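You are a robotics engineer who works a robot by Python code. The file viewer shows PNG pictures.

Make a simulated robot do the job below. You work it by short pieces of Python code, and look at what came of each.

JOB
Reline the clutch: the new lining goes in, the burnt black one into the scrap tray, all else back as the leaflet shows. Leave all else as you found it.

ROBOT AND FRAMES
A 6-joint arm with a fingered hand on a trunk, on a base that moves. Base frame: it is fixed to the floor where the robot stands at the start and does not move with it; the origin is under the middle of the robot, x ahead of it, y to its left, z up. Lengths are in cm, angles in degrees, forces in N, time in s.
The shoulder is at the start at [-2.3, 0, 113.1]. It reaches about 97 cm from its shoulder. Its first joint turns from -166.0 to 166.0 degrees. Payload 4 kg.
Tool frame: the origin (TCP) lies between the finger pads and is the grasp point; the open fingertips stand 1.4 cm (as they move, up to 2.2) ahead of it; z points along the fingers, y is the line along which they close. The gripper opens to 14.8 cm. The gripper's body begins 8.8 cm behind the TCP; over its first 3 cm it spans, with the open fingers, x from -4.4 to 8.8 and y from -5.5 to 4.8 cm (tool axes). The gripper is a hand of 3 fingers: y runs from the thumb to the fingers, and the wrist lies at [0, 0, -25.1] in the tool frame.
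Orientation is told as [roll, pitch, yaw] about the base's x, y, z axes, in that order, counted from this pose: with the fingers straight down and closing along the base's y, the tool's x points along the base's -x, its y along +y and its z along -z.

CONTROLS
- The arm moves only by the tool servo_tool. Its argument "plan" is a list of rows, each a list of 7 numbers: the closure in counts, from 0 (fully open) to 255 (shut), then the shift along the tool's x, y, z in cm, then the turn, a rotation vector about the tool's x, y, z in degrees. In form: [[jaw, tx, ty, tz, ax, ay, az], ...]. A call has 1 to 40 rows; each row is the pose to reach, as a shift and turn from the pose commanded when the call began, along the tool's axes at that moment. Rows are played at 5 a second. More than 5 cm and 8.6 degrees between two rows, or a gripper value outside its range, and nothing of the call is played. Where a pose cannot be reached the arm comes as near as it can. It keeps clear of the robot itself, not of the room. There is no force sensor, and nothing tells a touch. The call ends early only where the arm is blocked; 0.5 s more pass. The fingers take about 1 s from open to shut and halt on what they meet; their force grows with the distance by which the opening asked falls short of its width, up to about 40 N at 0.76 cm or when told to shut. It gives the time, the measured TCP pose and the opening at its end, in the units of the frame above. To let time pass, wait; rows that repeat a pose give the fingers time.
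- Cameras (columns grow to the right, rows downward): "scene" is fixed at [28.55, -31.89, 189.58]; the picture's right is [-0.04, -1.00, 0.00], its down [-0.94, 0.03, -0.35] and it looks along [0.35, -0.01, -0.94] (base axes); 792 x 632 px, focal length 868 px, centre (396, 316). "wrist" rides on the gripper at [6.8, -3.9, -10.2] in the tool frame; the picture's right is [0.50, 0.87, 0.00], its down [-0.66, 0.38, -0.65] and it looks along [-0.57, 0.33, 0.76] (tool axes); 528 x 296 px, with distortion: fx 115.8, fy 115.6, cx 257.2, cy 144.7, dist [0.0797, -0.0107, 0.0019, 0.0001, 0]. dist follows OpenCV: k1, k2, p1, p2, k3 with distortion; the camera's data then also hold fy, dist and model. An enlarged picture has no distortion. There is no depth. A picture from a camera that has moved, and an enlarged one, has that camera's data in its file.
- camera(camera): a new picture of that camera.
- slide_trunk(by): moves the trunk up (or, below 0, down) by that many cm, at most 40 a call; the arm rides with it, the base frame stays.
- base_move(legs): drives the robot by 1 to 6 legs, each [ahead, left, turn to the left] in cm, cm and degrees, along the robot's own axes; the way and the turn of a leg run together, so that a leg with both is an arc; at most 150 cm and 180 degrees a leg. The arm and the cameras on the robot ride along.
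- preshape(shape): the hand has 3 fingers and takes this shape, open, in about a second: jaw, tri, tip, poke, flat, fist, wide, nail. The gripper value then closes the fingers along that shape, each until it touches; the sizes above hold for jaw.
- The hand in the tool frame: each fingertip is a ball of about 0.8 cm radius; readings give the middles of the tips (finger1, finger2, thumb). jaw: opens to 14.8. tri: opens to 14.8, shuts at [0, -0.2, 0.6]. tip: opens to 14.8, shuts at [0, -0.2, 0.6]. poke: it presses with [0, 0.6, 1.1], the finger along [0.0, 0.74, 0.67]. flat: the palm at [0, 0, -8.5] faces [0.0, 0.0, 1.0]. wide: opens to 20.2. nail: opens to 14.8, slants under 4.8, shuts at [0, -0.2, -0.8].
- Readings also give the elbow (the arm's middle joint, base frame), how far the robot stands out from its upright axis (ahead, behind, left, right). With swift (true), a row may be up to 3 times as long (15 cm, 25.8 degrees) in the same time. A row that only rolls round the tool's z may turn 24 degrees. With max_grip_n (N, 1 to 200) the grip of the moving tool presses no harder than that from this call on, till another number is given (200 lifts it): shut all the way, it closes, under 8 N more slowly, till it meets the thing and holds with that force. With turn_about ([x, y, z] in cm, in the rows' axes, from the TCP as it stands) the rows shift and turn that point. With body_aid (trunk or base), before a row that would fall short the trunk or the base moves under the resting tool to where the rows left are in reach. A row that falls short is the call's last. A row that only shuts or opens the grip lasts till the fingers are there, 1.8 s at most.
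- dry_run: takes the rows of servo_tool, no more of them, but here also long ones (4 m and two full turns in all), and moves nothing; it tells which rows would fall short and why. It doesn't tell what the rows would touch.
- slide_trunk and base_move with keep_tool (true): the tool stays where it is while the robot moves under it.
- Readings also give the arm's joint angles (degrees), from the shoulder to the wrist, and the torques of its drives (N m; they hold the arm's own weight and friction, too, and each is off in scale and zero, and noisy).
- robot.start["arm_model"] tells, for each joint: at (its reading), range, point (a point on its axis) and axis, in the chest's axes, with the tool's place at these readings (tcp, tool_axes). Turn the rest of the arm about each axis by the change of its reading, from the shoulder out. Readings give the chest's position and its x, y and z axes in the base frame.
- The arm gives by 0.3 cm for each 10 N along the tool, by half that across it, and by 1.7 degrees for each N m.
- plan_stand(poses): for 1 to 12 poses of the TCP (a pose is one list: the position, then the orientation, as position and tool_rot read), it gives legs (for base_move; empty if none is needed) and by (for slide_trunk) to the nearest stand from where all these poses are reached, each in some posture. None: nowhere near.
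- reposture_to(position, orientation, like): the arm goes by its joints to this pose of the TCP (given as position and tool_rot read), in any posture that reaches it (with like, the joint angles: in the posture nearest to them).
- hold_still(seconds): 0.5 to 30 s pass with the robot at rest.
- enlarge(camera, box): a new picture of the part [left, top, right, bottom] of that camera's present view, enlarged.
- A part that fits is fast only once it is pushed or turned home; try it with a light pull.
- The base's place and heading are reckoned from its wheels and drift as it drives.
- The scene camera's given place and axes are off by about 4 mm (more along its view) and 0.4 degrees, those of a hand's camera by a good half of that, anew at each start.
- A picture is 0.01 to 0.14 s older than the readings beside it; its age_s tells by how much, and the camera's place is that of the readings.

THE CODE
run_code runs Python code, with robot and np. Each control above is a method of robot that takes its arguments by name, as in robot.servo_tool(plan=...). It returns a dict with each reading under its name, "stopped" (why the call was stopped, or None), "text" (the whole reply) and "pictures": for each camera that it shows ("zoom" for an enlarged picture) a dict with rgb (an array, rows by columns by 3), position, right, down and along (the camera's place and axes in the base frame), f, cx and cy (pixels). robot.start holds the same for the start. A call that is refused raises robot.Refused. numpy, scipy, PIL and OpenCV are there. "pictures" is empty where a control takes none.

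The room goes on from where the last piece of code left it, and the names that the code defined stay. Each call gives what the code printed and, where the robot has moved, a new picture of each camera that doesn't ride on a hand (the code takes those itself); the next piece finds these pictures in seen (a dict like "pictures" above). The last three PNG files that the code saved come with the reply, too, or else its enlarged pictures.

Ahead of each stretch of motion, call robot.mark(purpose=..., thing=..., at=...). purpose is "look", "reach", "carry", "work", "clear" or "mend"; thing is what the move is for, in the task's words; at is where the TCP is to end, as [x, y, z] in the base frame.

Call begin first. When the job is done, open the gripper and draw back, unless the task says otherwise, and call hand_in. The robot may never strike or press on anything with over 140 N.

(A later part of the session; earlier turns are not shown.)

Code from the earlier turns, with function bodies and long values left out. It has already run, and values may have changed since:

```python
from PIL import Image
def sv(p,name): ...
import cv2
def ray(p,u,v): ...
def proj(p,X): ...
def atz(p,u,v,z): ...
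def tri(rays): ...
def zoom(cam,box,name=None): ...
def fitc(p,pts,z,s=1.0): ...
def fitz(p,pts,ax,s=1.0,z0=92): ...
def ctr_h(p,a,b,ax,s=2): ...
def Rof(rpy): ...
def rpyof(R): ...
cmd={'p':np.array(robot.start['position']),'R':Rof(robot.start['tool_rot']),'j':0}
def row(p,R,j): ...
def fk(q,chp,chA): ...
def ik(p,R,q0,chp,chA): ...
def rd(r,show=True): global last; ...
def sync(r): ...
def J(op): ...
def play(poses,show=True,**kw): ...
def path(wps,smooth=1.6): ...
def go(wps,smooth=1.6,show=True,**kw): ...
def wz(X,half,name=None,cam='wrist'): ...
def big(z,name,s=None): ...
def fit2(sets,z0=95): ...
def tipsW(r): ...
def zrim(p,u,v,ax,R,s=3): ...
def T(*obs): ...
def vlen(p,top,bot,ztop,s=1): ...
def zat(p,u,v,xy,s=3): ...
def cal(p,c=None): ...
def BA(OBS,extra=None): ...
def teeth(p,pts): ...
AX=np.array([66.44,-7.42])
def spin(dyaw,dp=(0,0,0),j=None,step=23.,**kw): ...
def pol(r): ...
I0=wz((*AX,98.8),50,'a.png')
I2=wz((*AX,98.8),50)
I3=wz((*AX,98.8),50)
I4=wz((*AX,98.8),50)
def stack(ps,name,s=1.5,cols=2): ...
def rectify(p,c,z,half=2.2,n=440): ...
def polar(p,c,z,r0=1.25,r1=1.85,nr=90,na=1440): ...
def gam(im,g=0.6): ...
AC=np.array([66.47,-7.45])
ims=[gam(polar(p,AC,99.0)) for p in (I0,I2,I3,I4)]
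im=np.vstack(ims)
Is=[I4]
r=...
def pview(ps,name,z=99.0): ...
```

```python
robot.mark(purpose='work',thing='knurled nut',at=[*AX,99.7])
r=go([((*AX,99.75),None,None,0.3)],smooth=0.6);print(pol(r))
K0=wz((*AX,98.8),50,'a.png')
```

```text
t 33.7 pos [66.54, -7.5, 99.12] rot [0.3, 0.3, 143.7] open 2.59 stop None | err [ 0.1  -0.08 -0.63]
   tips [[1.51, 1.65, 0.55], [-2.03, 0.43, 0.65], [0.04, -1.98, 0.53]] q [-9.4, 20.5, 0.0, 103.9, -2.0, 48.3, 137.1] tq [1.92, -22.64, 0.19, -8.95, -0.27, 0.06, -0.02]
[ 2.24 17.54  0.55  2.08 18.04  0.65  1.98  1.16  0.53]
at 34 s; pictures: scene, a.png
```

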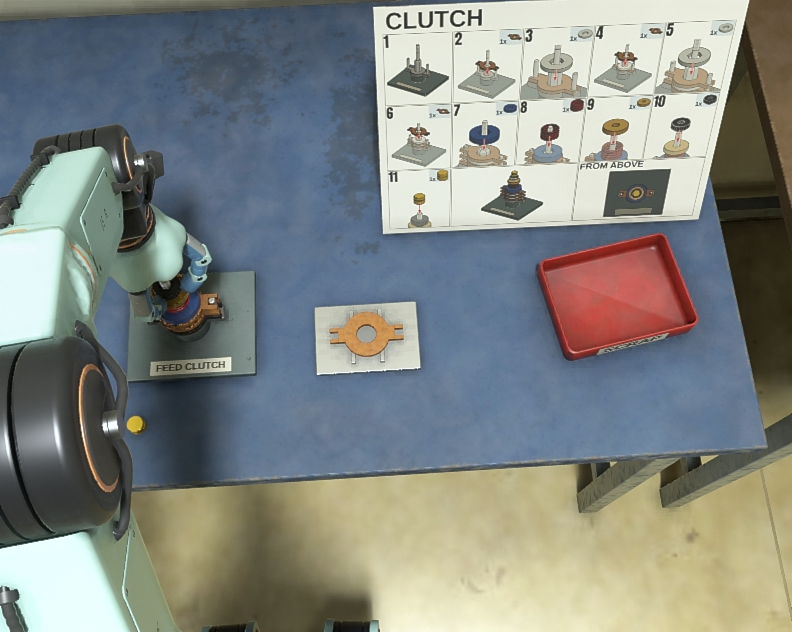

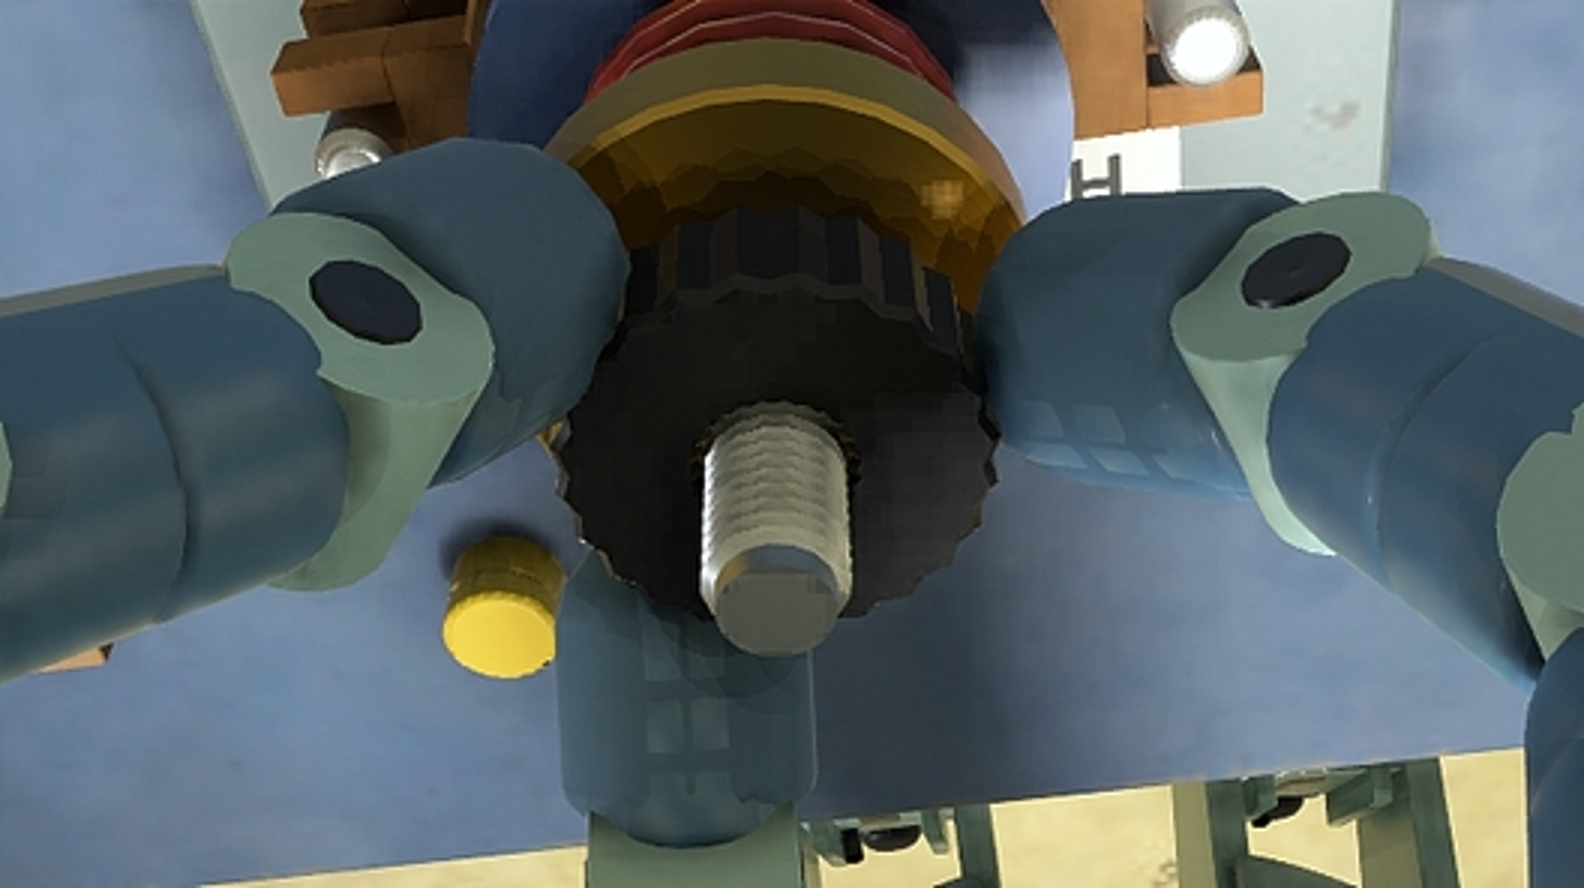

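```python
robot.mark(purpose='mend',thing='knurled nut',at=[*AX,99.2])
r=play([(np.r_[AX,99.3],cmd['R'],J(4.2)),(np.r_[AX,99.2],cmd['R'],J(4.2)),(np.r_[AX,99.2],cmd['R'],J(4.2))])
print(pol(r))
r=play([(cmd['p'],cmd['R'],255)],max_grip_n=200);print(pol(r))
Is=[wz((*AX,98.8),50)]
robot.mark(purpose='work',thing='knurled nut',at=[*AX,99.2])
for st in (12,5,5,5):
    r=spin(st);P=pol(r);print(P)
    Is.append(wz((*AX,98.8),50))
    if max(P[1],P[4])>19: break
pview(Is,'a.png');stack(Is,'b.png')
```

```text
t 34.7 pos [66.53, -7.53, 99.09] rot [0.1, 0.3, 143.6] open 4.28 stop None | err [ 0.09 -0.11 -0.11]
   tips [[2.67, 1.57, 0.58], [-2.59, 1.52, 0.62], [-0.02, -3.0, 0.58]] q [-9.3, 20.5, 0.0, 104.1, -1.9, 48.0, 137.0] tq [-0.01, -17.16, -0.06, -6.0, 0.15, 0.02, -0.02]
[ 3.1   0.46  0.58  3.   -0.41  0.62  3.   -0.38  0.58]
t 35.8 pos [66.5, -7.51, 99.11] rot [0.0, 0.4, 143.6] open 2.39 stop None | err [ 0.06 -0.09 -0.09]
   tips [[1.91, 1.15, 0.72], [-1.74, 1.06, 0.6], [0.02, -1.98, 0.51]] q [-9.4, 20.5, 0.0, 104.1, -2.0, 48.0, 137.1] tq [0.39, -15.49, 0.14, -6.19, 0.01, 0.07, 0.05]
[ 2.23  1.05  0.72  2.04 -1.35  0.6   1.98  0.58  0.51]
t 36.4 pos [66.62, -7.46, 99.25] rot [0.2, -0.2, 155.3] open 2.38 stop None | err [ 0.18 -0.04  0.05]
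   tips [[1.61, 1.18, 0.56], [-2.03, 0.77, 0.67], [-0.05, -1.86, 0.6]] q [-9.2, 20.8, 0.0, 103.6, -1.7, 48.6, 125.2] tq [-0.59, -15.6, -0.01, -5.26, 0.24, 0.4, -0.31]
[ 2.    6.24  0.56  2.17  9.23  0.67  1.86 -1.54  0.6 ]
t 37.0 pos [66.66, -7.5, 99.25] rot [0.3, -0.3, 160.3] open 2.38 stop None | err [ 0.22 -0.08  0.05]
   tips [[1.45, 1.3, 0.62], [-2.25, 0.66, 0.59], [-0.05, -1.86, 0.6]] q [-9.1, 20.9, 0.0, 103.3, -1.7, 48.9, 120.0] tq [-0.48, -16.9, 0.13, -4.29, 0.19, 0.54, -0.27]
[ 1.95 11.88  0.62  2.34 13.65  0.59  1.86 -1.54  0.6 ]
t 37.6 pos [66.67, -7.44, 99.25] rot [0.6, -0.3, 165.2] open 2.41 stop None | err [ 0.23 -0.02  0.05]
   tips [[1.43, 1.49, 0.69], [-2.36, 0.55, 0.58], [0.06, -1.85, 0.5]] q [-9.3, 21.1, 0.0, 103.1, -2.1, 49.2, 115.6] tq [-0.71, -15.93, 0.23, -4.2, 0.16, 0.71, -0.2]
[ 2.07 16.18  0.69  2.42 16.88  0.58  1.85  1.86  0.5 ]
t 38.0 pos [66.71, -7.37, 99.18] rot [0.6, -0.2, 169.9] open 2.41 stop None | err [ 0.27  0.05 -0.02]
   tips [[1.27, 1.52, 0.58], [-2.27, 0.4, 0.61], [-0.01, -1.8, 0.48]] q [-9.4, 20.9, 0.0, 103.3, -2.2, 48.9, 111.0] tq [-0.34, -15.83, 0.15, -3.88, 0.32, 1.21, -0.33]
[ 1.98 20.12  0.58  2.3  20.01  0.61  1.8  -0.32  0.48]
at 38 s; pictures: scene, a.png, b.png
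```

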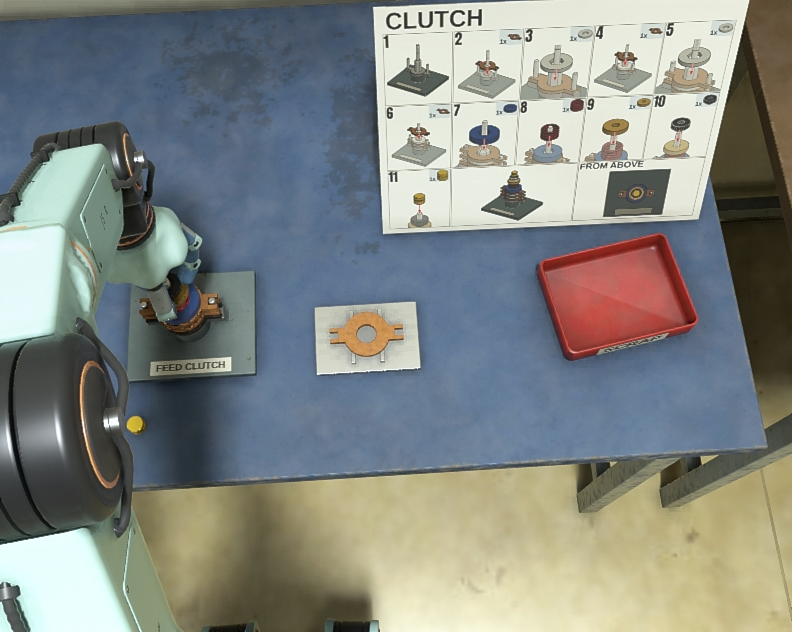

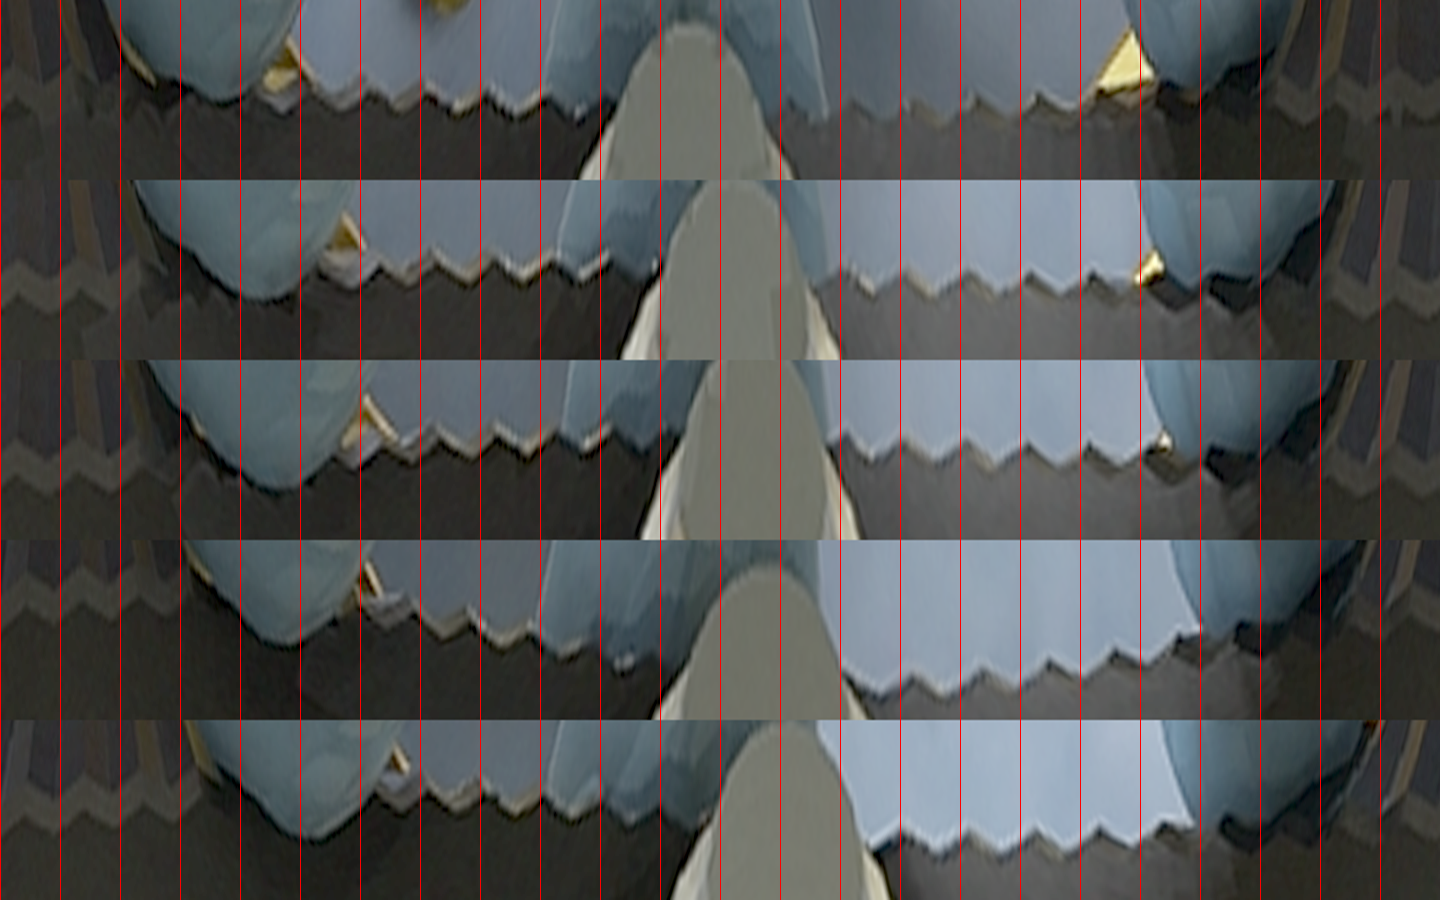

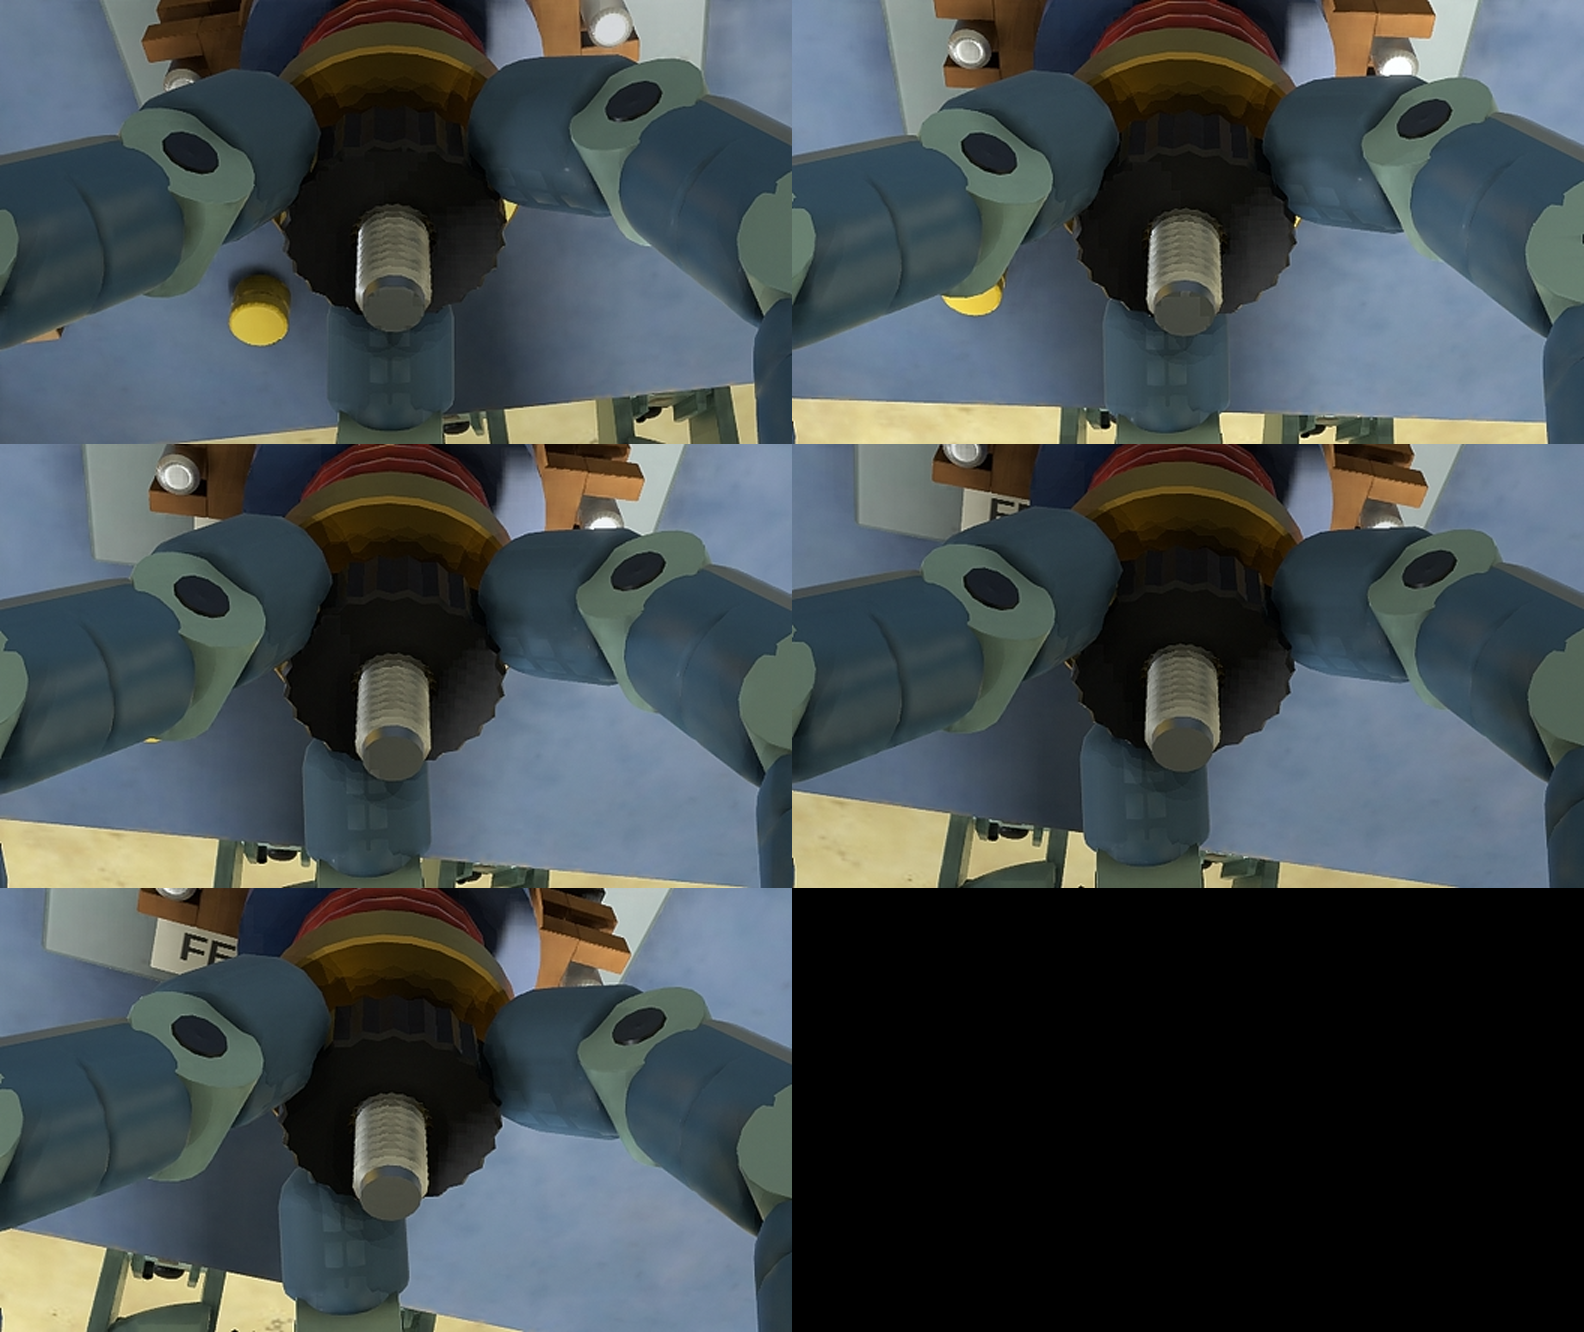

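```python
robot.mark(purpose='mend',thing='knurled nut',at=[*AX,99.2])
r=play([(cmd['p'],cmd['R'],J(4.0))]);print(pol(r))
r=play([(cmd['p'],cmd['R'],255)]);print(pol(r))
Is=[wz((*AX,98.8),50)]
robot.mark(purpose='work',thing='knurled nut',at=[*AX,99.2])
for st in (8,4,4,4,4):
    r=spin(st);P=pol(r);print(P)
    Is.append(wz((*AX,98.8),50))
    if max(P[1],P[4])>19: break
pview(Is,'a.png');stack(Is,'b.png')
```

```text
t 39.2 pos [66.35, -7.34, 99.12] rot [0.1, 0.1, 170.6] open 4.07 stop None | err [-0.09  0.08 -0.08]
   tips [[2.33, 1.52, 0.58], [-2.38, 1.43, 0.56], [-0.01, -2.77, 0.59]] q [-9.2, 20.6, 0.0, 104.0, -1.7, 48.0, 110.0] tq [-0.06, -17.33, 0.53, -5.92, 0.08, -0.07, -0.04]
[ 2.78  3.12  0.58  2.78 -1.    0.56  2.77 -0.21  0.59]
t 40.3 pos [66.38, -7.36, 99.16] rot [0.2, 0.2, 170.5] open 2.58 stop None | err [-0.06  0.06 -0.04]
   tips [[1.82, 1.03, 0.54], [-1.92, 1.03, 0.6], [-0.01, -1.85, 0.46]] q [-9.3, 20.6, 0.0, 104.0, -1.9, 48.1, 110.2] tq [-0.41, -15.71, 0.2, -5.48, 0.33, 0.21, -0.01]
[ 2.09 -0.49  0.54  2.18  1.79  0.6   1.85 -0.31  0.46]
t 41.0 pos [66.52, -7.37, 99.04] rot [0.7, 0.0, 178.2] open 2.58 stop None | err [ 0.08  0.05 -0.16]
   tips [[1.62, 1.41, 0.59], [-2.07, 0.82, 0.6], [-0.01, -1.85, 0.46]] q [-9.5, 20.8, 0.0, 103.6, -2.5, 48.5, 103.0] tq [-0.38, -15.51, 0.13, -3.37, 0.38, 1.33, -0.16]
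[ 2.15 11.04  0.59  2.23  8.39  0.6   1.85 -0.31  0.46]
t 41.6 pos [66.77, -7.3, 99.13] rot [0.4, 0.0, -177.8] open 2.57 stop None | err [ 0.33  0.12 -0.07]
   tips [[1.47, 1.47, 0.59], [-2.18, 0.68, 0.64], [-0.01, -1.85, 0.46]] q [-9.4, 20.9, 0.0, 103.4, -2.1, 48.5, 98.7] tq [0.99, -15.71, 0.45, -2.7, -0.14, 1.78, -0.37]
[ 2.08 15.    0.59  2.28 12.68  0.64  1.85 -0.31  0.46]
t 42.1 pos [66.8, -7.26, 99.13] rot [0.6, -0.3, -174.0] open 2.57 stop None | err [ 0.36  0.16 -0.07]
   tips [[1.42, 1.47, 0.61], [-2.18, 0.68, 0.64], [-0.01, -1.85, 0.46]] q [-9.4, 21.0, 0.0, 103.2, -2.3, 48.8, 95.1] tq [0.34, -15.25, 0.24, -2.57, -0.31, 2.0, -0.51]
[ 2.04 15.99  0.61  2.28 12.68  0.64  1.85 -0.31  0.46]
t 42.8 pos [66.83, -7.27, 99.02] rot [0.6, -0.3, -170.3] open 2.57 stop None | err [ 0.39  0.15 -0.18]
   tips [[1.42, 1.47, 0.61], [-2.23, 0.7, 0.55], [-0.01, -1.85, 0.46]] q [-9.5, 21.1, 0.0, 103.1, -2.3, 48.9, 91.3] tq [0.21, -15.47, 0.05, -2.5, -0.32, 1.83, -0.56]
[ 2.04 15.99  0.61  2.34 12.57  0.55  1.85 -0.31  0.46]
t 43.2 pos [66.82, -7.27, 99.02] rot [0.3, -0.4, -166.4] open 2.57 stop None | err [ 0.38  0.15 -0.18]
   tips [[1.42, 1.47, 0.61], [-2.23, 0.7, 0.55], [-0.01, -1.85, 0.46]] q [-9.4, 21.0, 0.0, 103.1, -2.0, 48.9, 87.2] tq [1.27, -15.69, 0.08, -0.77, -0.64, 2.28, -0.51]
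[ 2.04 15.99  0.61  2.34 12.57  0.55  1.85 -0.31  0.46]
at 43 s; pictures: scene, a.png, b.png
```

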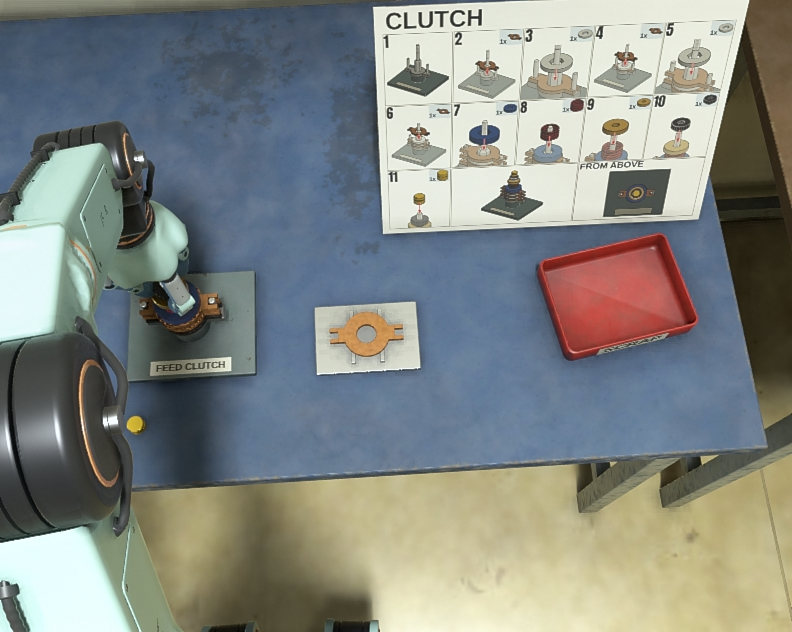

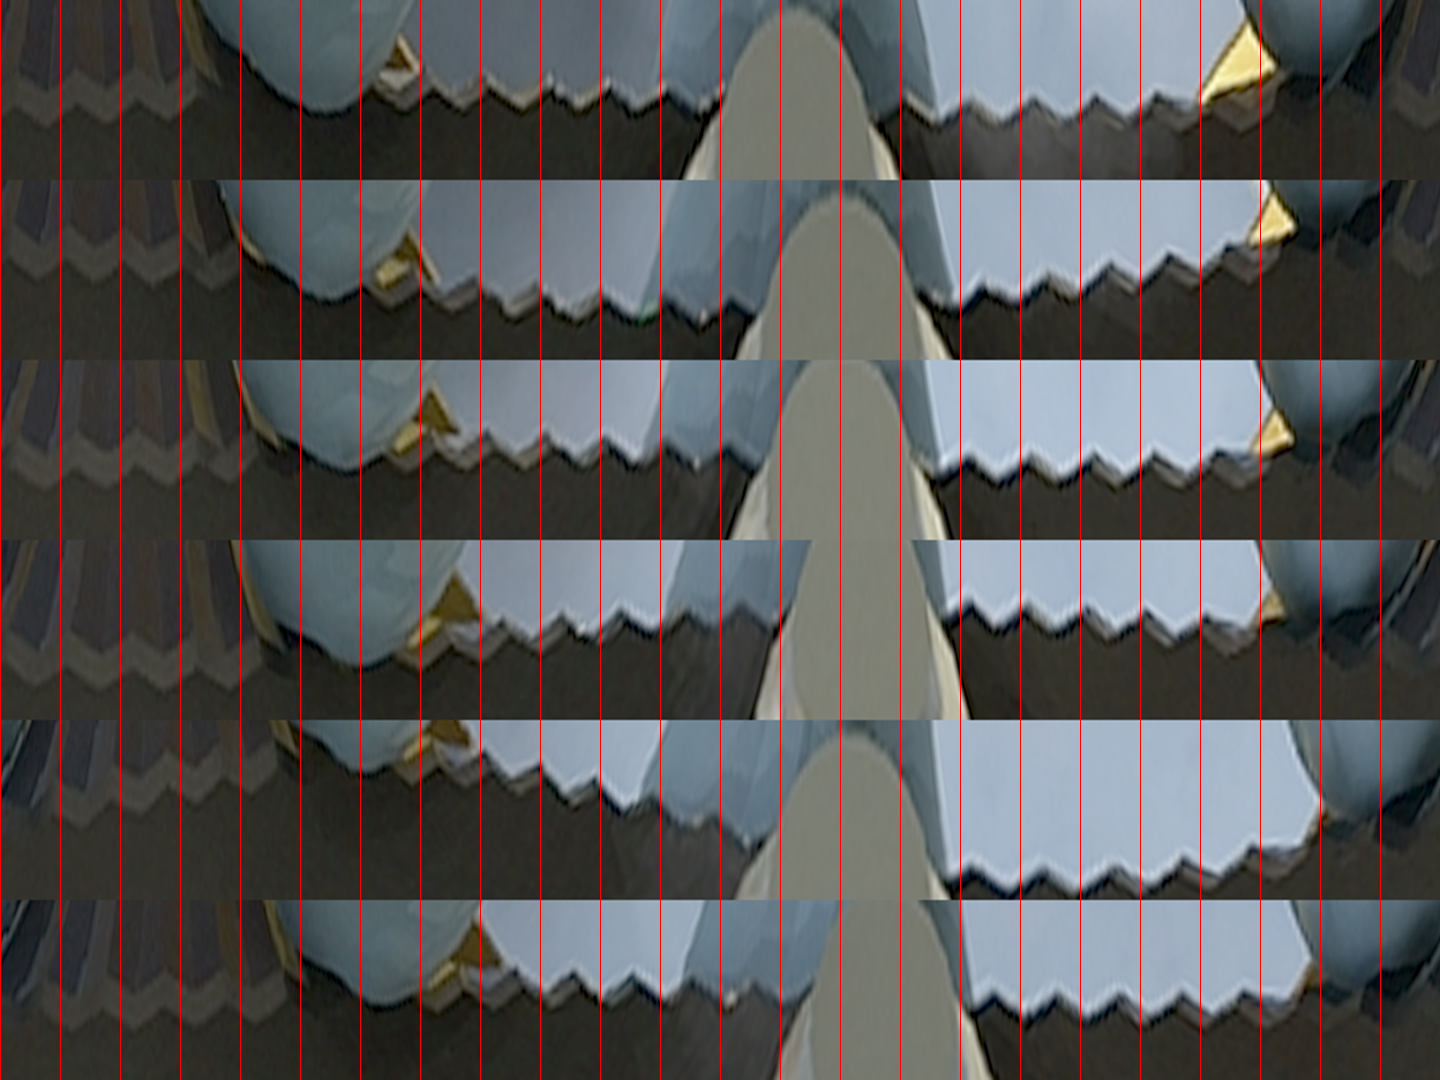

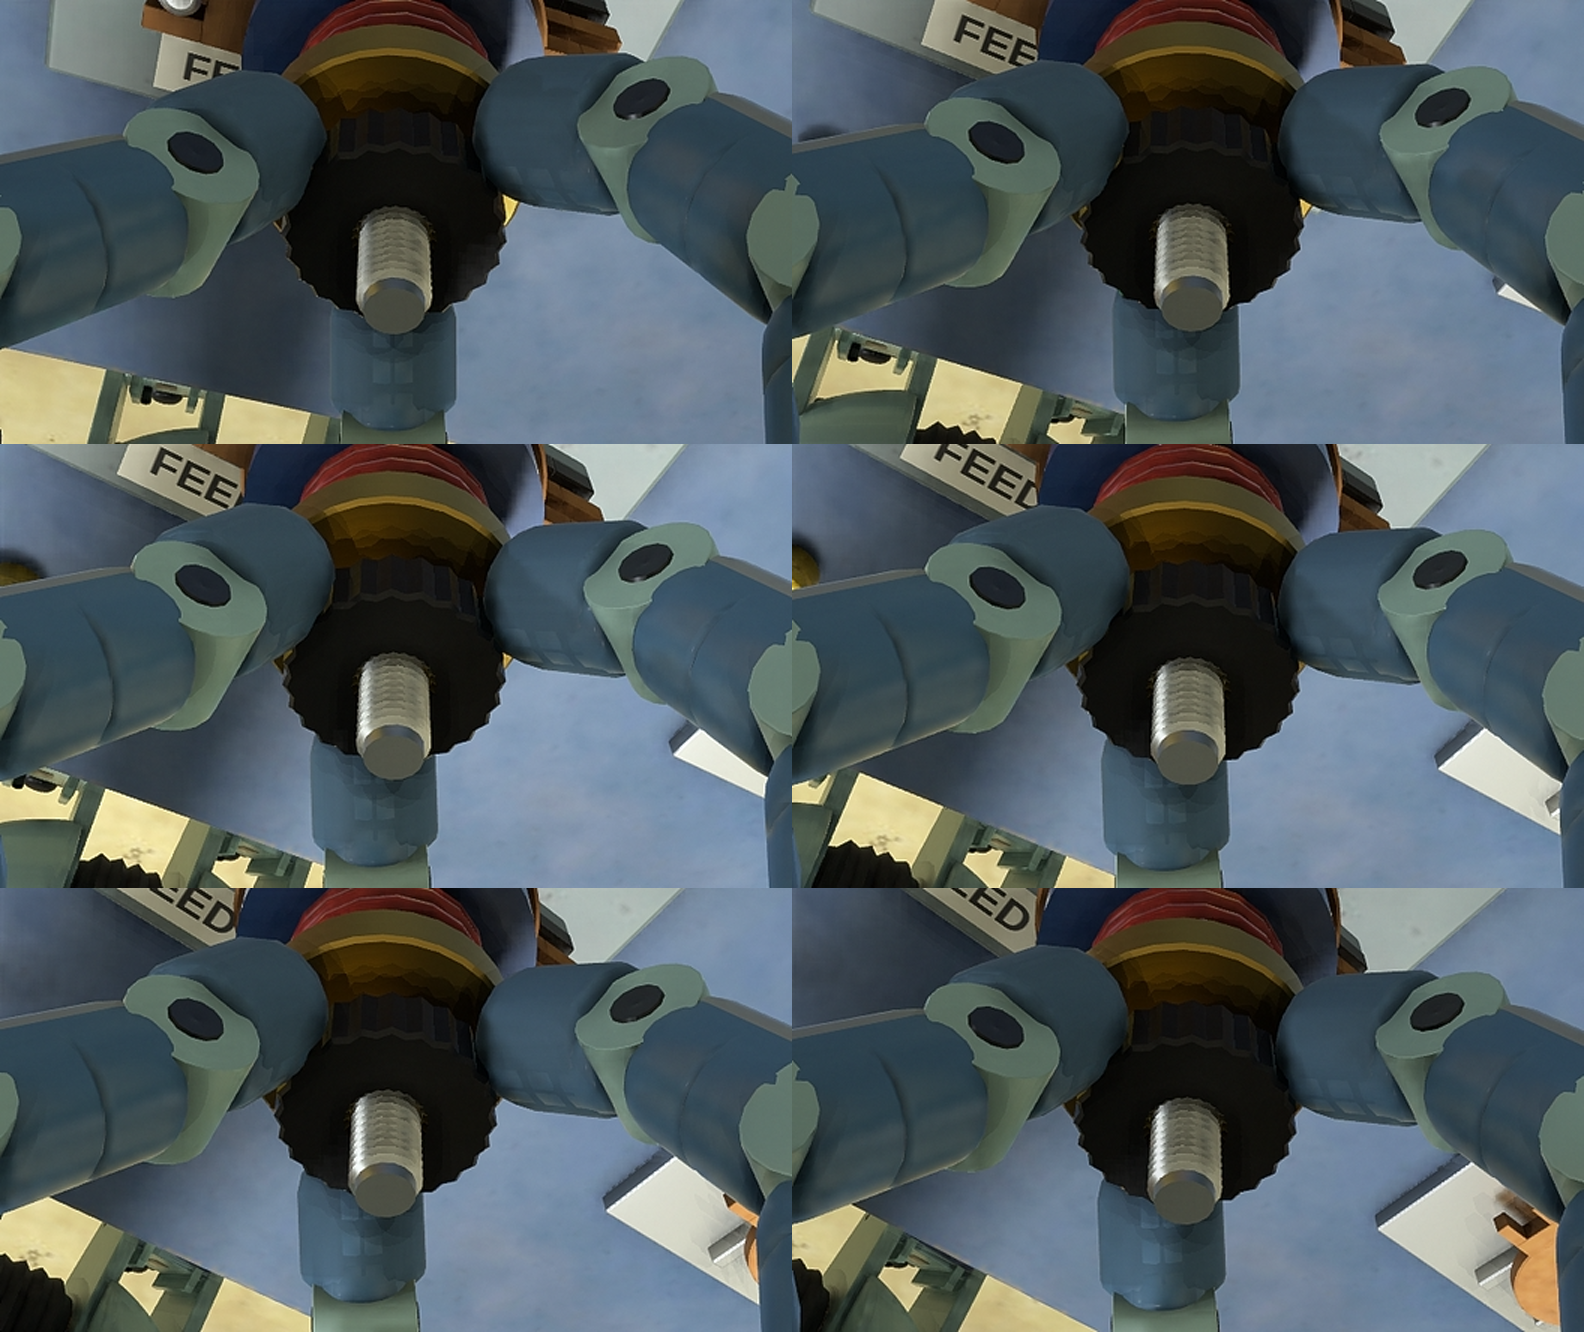

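```python
Is=[Is[-1]]
for st in (8,10,15,20,20):
    r=spin(st,(0,0,0.0008*st));P=pol(r);print(P)
    Is.append(wz((*AX,98.8),50))
    if max(P[1],P[4])>22: break
pview(Is,'a.png');stack(Is,'b.png')
```

```text
t 43.8 pos [66.78, -7.22, 99.03] rot [0.6, -0.4, -158.0] open 2.57 stop None | err [ 0.34  0.2  -0.18]
   tips [[1.42, 1.47, 0.61], [-2.23, 0.7, 0.55], [-0.01, -1.85, 0.46]] q [-9.6, 21.0, 0.0, 103.3, -2.5, 48.7, 79.3] tq [1.49, -16.14, 0.34, -2.51, -0.6, 1.71, -0.32]
[ 2.04 15.99  0.61  2.34 12.57  0.55  1.85 -0.31  0.46]
t 44.5 pos [66.62, -7.27, 99.1] rot [0.4, -0.1, -147.9] open 2.57 stop None | err [ 0.18  0.15 -0.11]
   tips [[1.4, 1.35, 0.59], [-2.16, 0.72, 0.6], [-0.01, -1.85, 0.46]] q [-9.4, 20.9, 0.0, 103.5, -2.1, 48.4, 68.8] tq [2.29, -16.0, 0.1, -3.54, -0.51, 1.25, -0.16]
[ 1.94 13.96  0.59  2.28 11.57  0.6   1.85 -0.31  0.46]
t 45.1 pos [66.6, -7.21, 99.05] rot [0.4, -0.3, -132.6] open 2.57 stop None | err [ 0.16  0.21 -0.18]
   tips [[1.51, 1.37, 0.56], [-2.16, 0.72, 0.6], [-0.01, -1.85, 0.46]] q [-9.6, 20.8, 0.0, 103.6, -2.2, 48.4, 53.7] tq [1.73, -16.1, 0.42, -3.64, -0.62, 1.33, -0.17]
[ 2.04 12.22  0.56  2.28 11.57  0.6   1.85 -0.31  0.46]
t 45.7 pos [66.48, -7.18, 99.09] rot [0.5, -0.2, -112.3] open 2.57 stop None | err [ 0.04  0.24 -0.15]
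   tips [[1.51, 1.37, 0.56], [-2.16, 0.72, 0.6], [-0.01, -1.85, 0.46]] q [-9.5, 20.5, 0.0, 104.0, -2.2, 47.9, 33.5] tq [4.0, -16.48, 0.09, -3.58, -0.99, 1.06, -0.16]
[ 2.04 12.22  0.56  2.28 11.57  0.6   1.85 -0.31  0.46]
t 46.3 pos [66.38, -7.23, 99.16] rot [0.2, 0.1, -92.7] open 2.57 stop None | err [-0.06  0.19 -0.1 ]
   tips [[1.51, 1.37, 0.56], [-2.16, 0.72, 0.6], [-0.01, -1.85, 0.46]] q [-9.3, 20.5, 0.0, 104.1, -1.5, 47.9, 13.1] tq [4.5, -16.67, -0.14, -4.69, -1.22, 0.41, -0.05]
[ 2.04 12.22  0.56  2.28 11.57  0.6   1.85 -0.31  0.46]
at 46 s; pictures: scene, a.png, b.png
```

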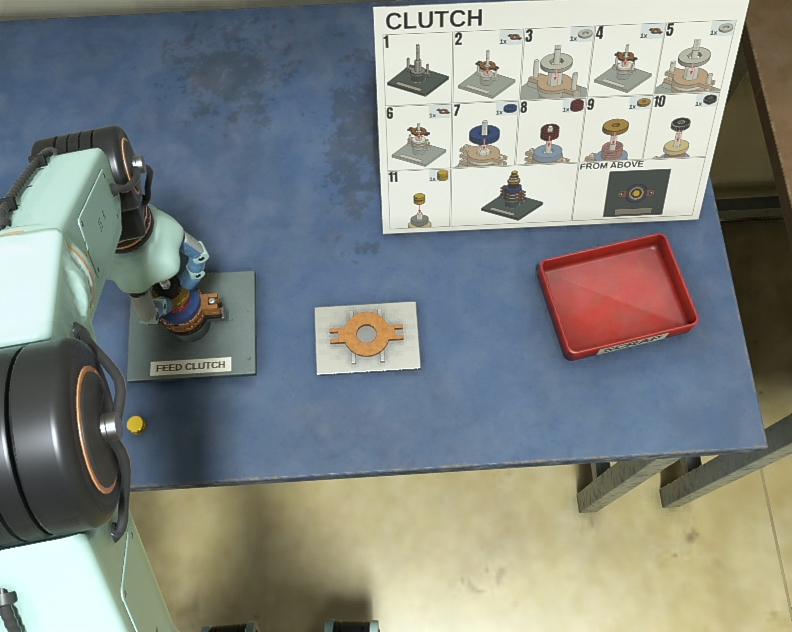

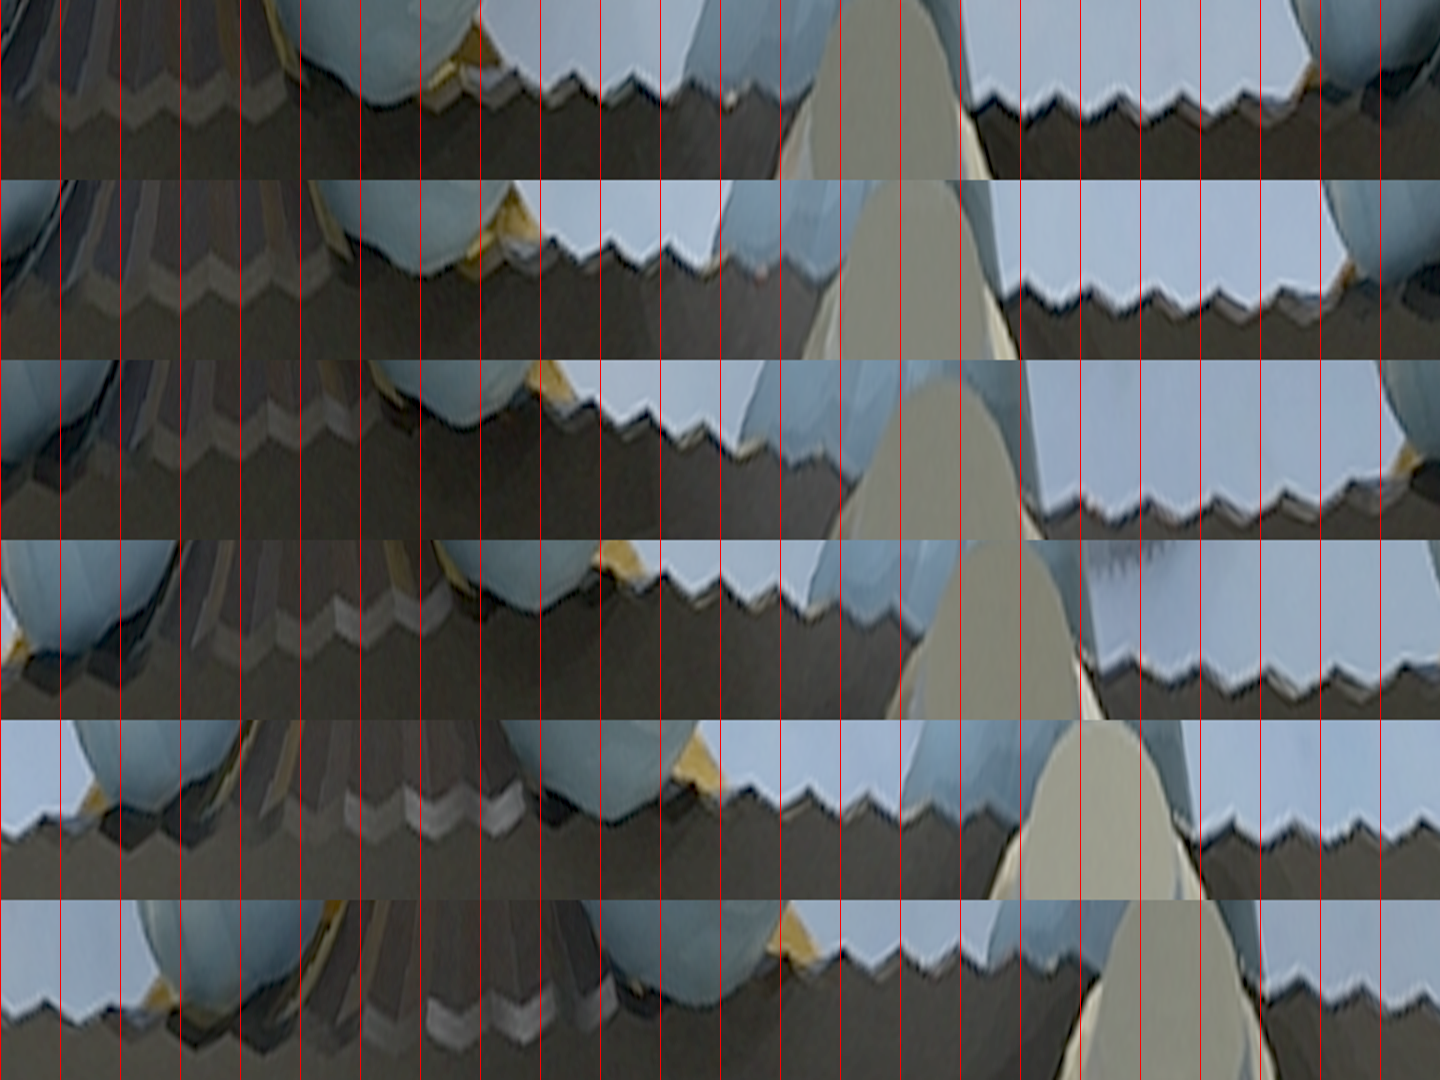

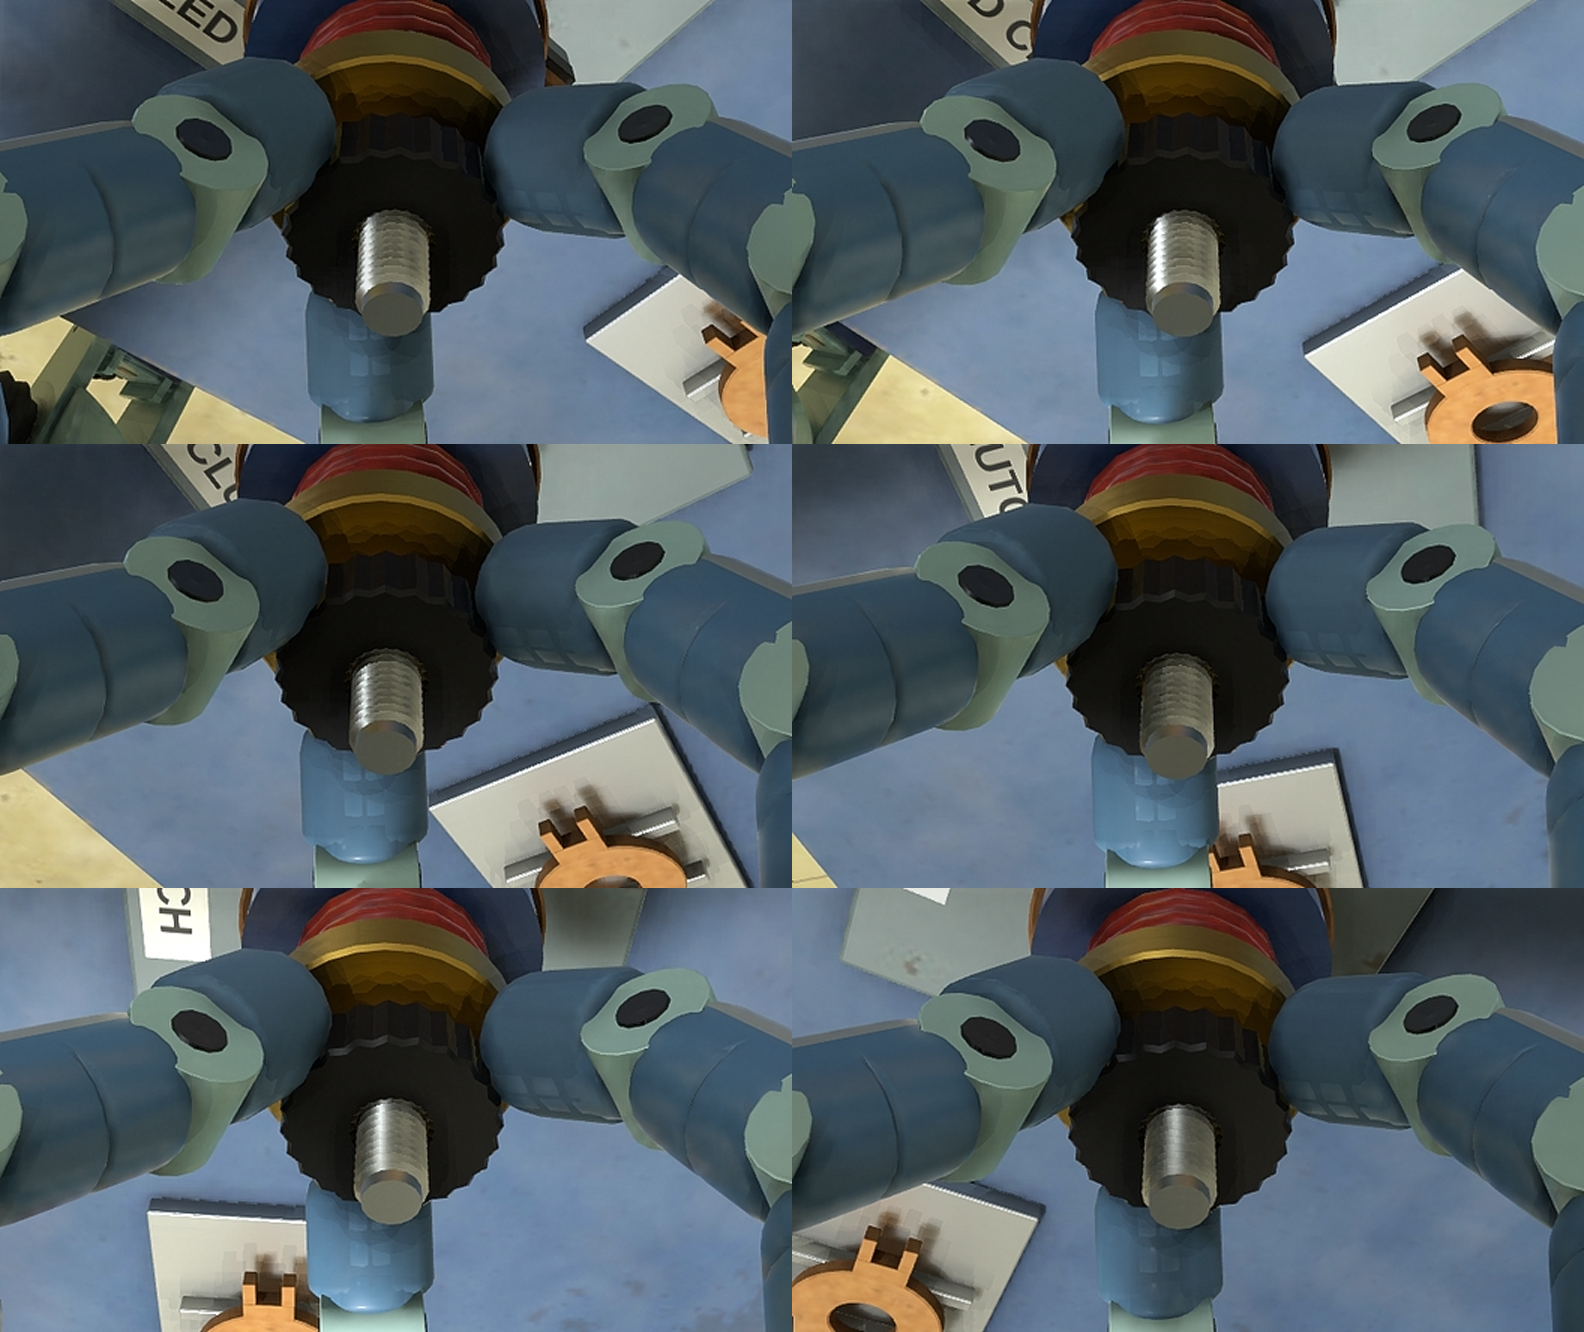

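```python
turned=85
dy=85-cmd['yaw'];print(dy)
r=spin(dy,(0,0,0.17));print(pol(r));turned+=dy
L0=wz((*AX,98.8),50,'a.png')
```

```text
177.4
t 48.5 pos [66.52, -7.67, 99.33] rot [0.1, 0.2, 84.7] open 2.57 stop None | err [ 0.08 -0.25 -0.1 ]
   tips [[1.51, 1.37, 0.56], [-2.16, 0.72, 0.6], [-0.01, -1.85, 0.46]] q [-9.0, 20.7, 0.0, 103.6, -1.7, 48.8, -164.5] tq [-4.11, -17.56, 0.28, -5.48, 1.38, 0.16, -0.18]
[ 2.04 12.22  0.56  2.28 11.57  0.6   1.85 -0.31  0.46]
at 48 s; pictures: scene, a.png
```

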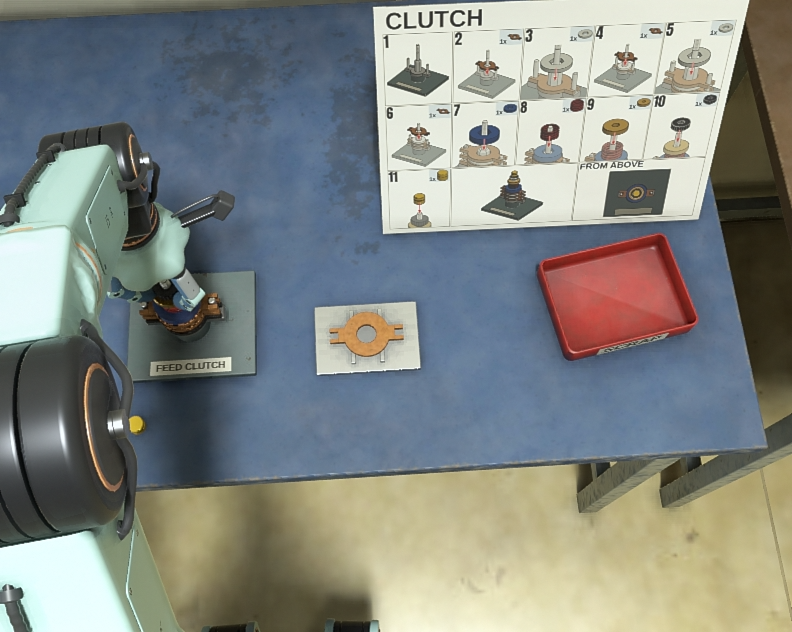

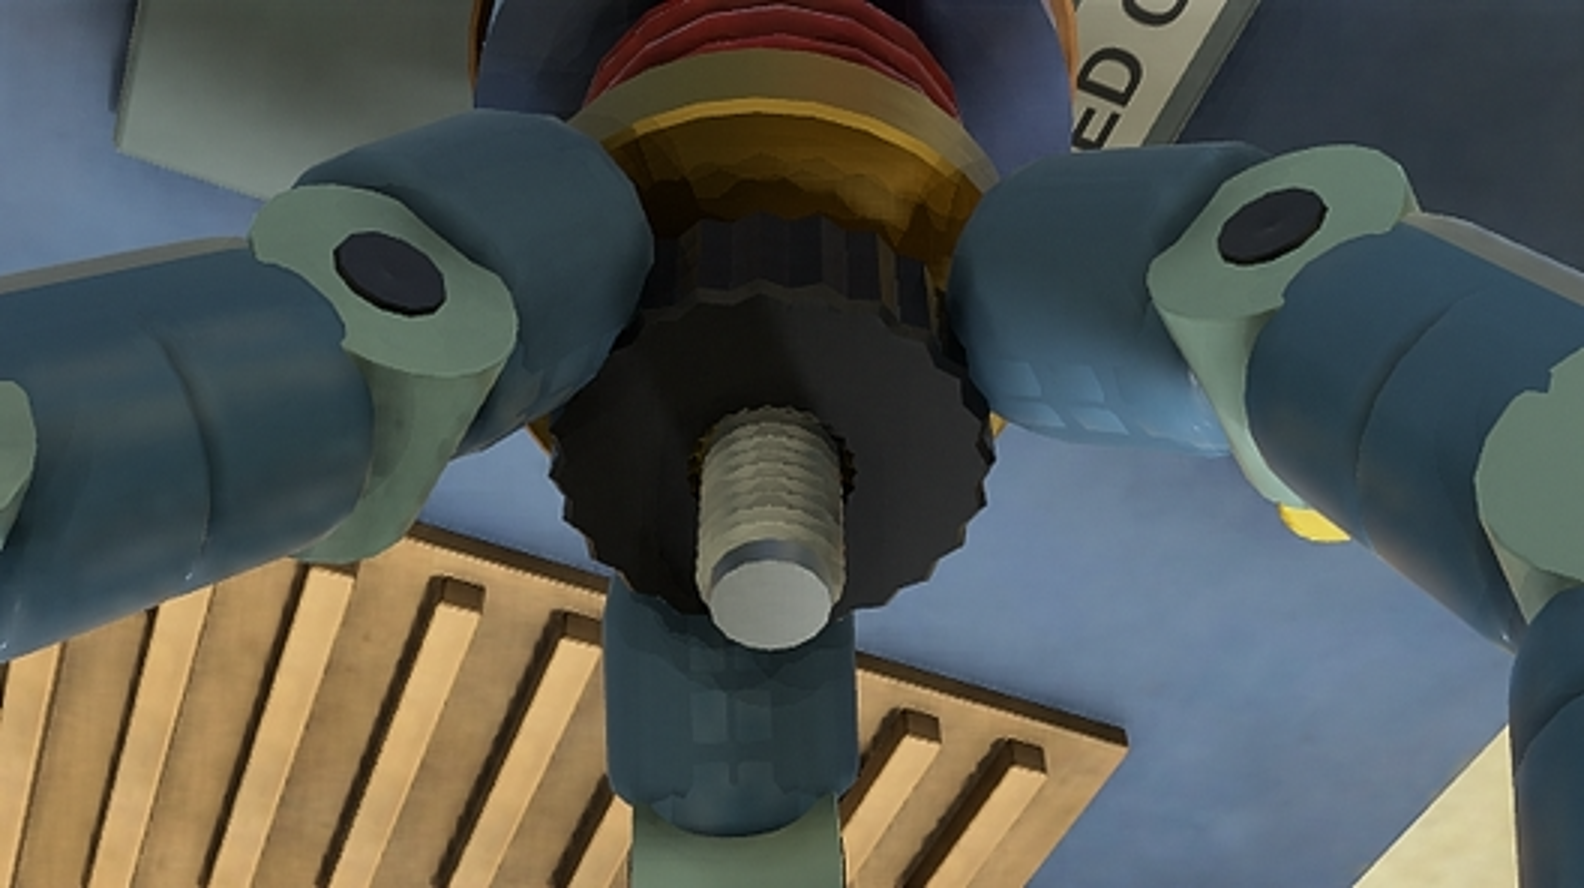

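```python
def spinrows(y0,y1,p0,p1,j,step=23.8):
    dy=y1-y0;n=int(np.ceil(abs(dy)/step+1.0));w=np.ones(n);w[0]=w[-1]=0.5
    s=np.cumsum(w)/w.sum()
    return [(np.array(p0)+(np.array(p1)-np.array(p0))*k,Rof([0,0,y0+dy*k]),j) for k in s]
def stroke(ya,yb,z0,z1,F=25,show=False):
    """open, wind to ya, grip at z0, turn to yb ending at z1"""
    p=cmd['p'].copy();jo=J(4.3)
    P=[(p,cmd['R'],jo)]+spinrows(cmd['yaw'],ya,p,np.r_[AX,z0],jo)+[(np.r_[AX,z0],Rof([0,0,ya]),255)]+spinrows(ya,yb,np.r_[AX,z0],np.r_[AX,z1],255)
    r=play(P,show,max_grip_n=F);cmd['yaw']=yb
    print('t',r['t'],'err',np.array(r['position'])-cmd['p'],'z',r['position'][2],'pol',pol(r),'tq',r['joint torques'],'q7',r['joint angles'][6])
    return r
robot.mark(purpose='work',thing='knurled nut',at=[*AX,99.6])
r=stroke(-245,85,99.33,99.58);turned+=330
L1=wz((*AX,98.8),50,'a.png')
```

```text
t 57.2 err [-0.03  0.02 -0.17] z 99.41 pol [ 1.96  2.07  0.48  1.84 -3.26  0.48  2.    1.43  0.45] tq [-0.19, -19.64, 0.07, -7.95, 0.17, -0.29, -0.07] q7 -164.4
at 57 s; pictures: scene, a.png
```

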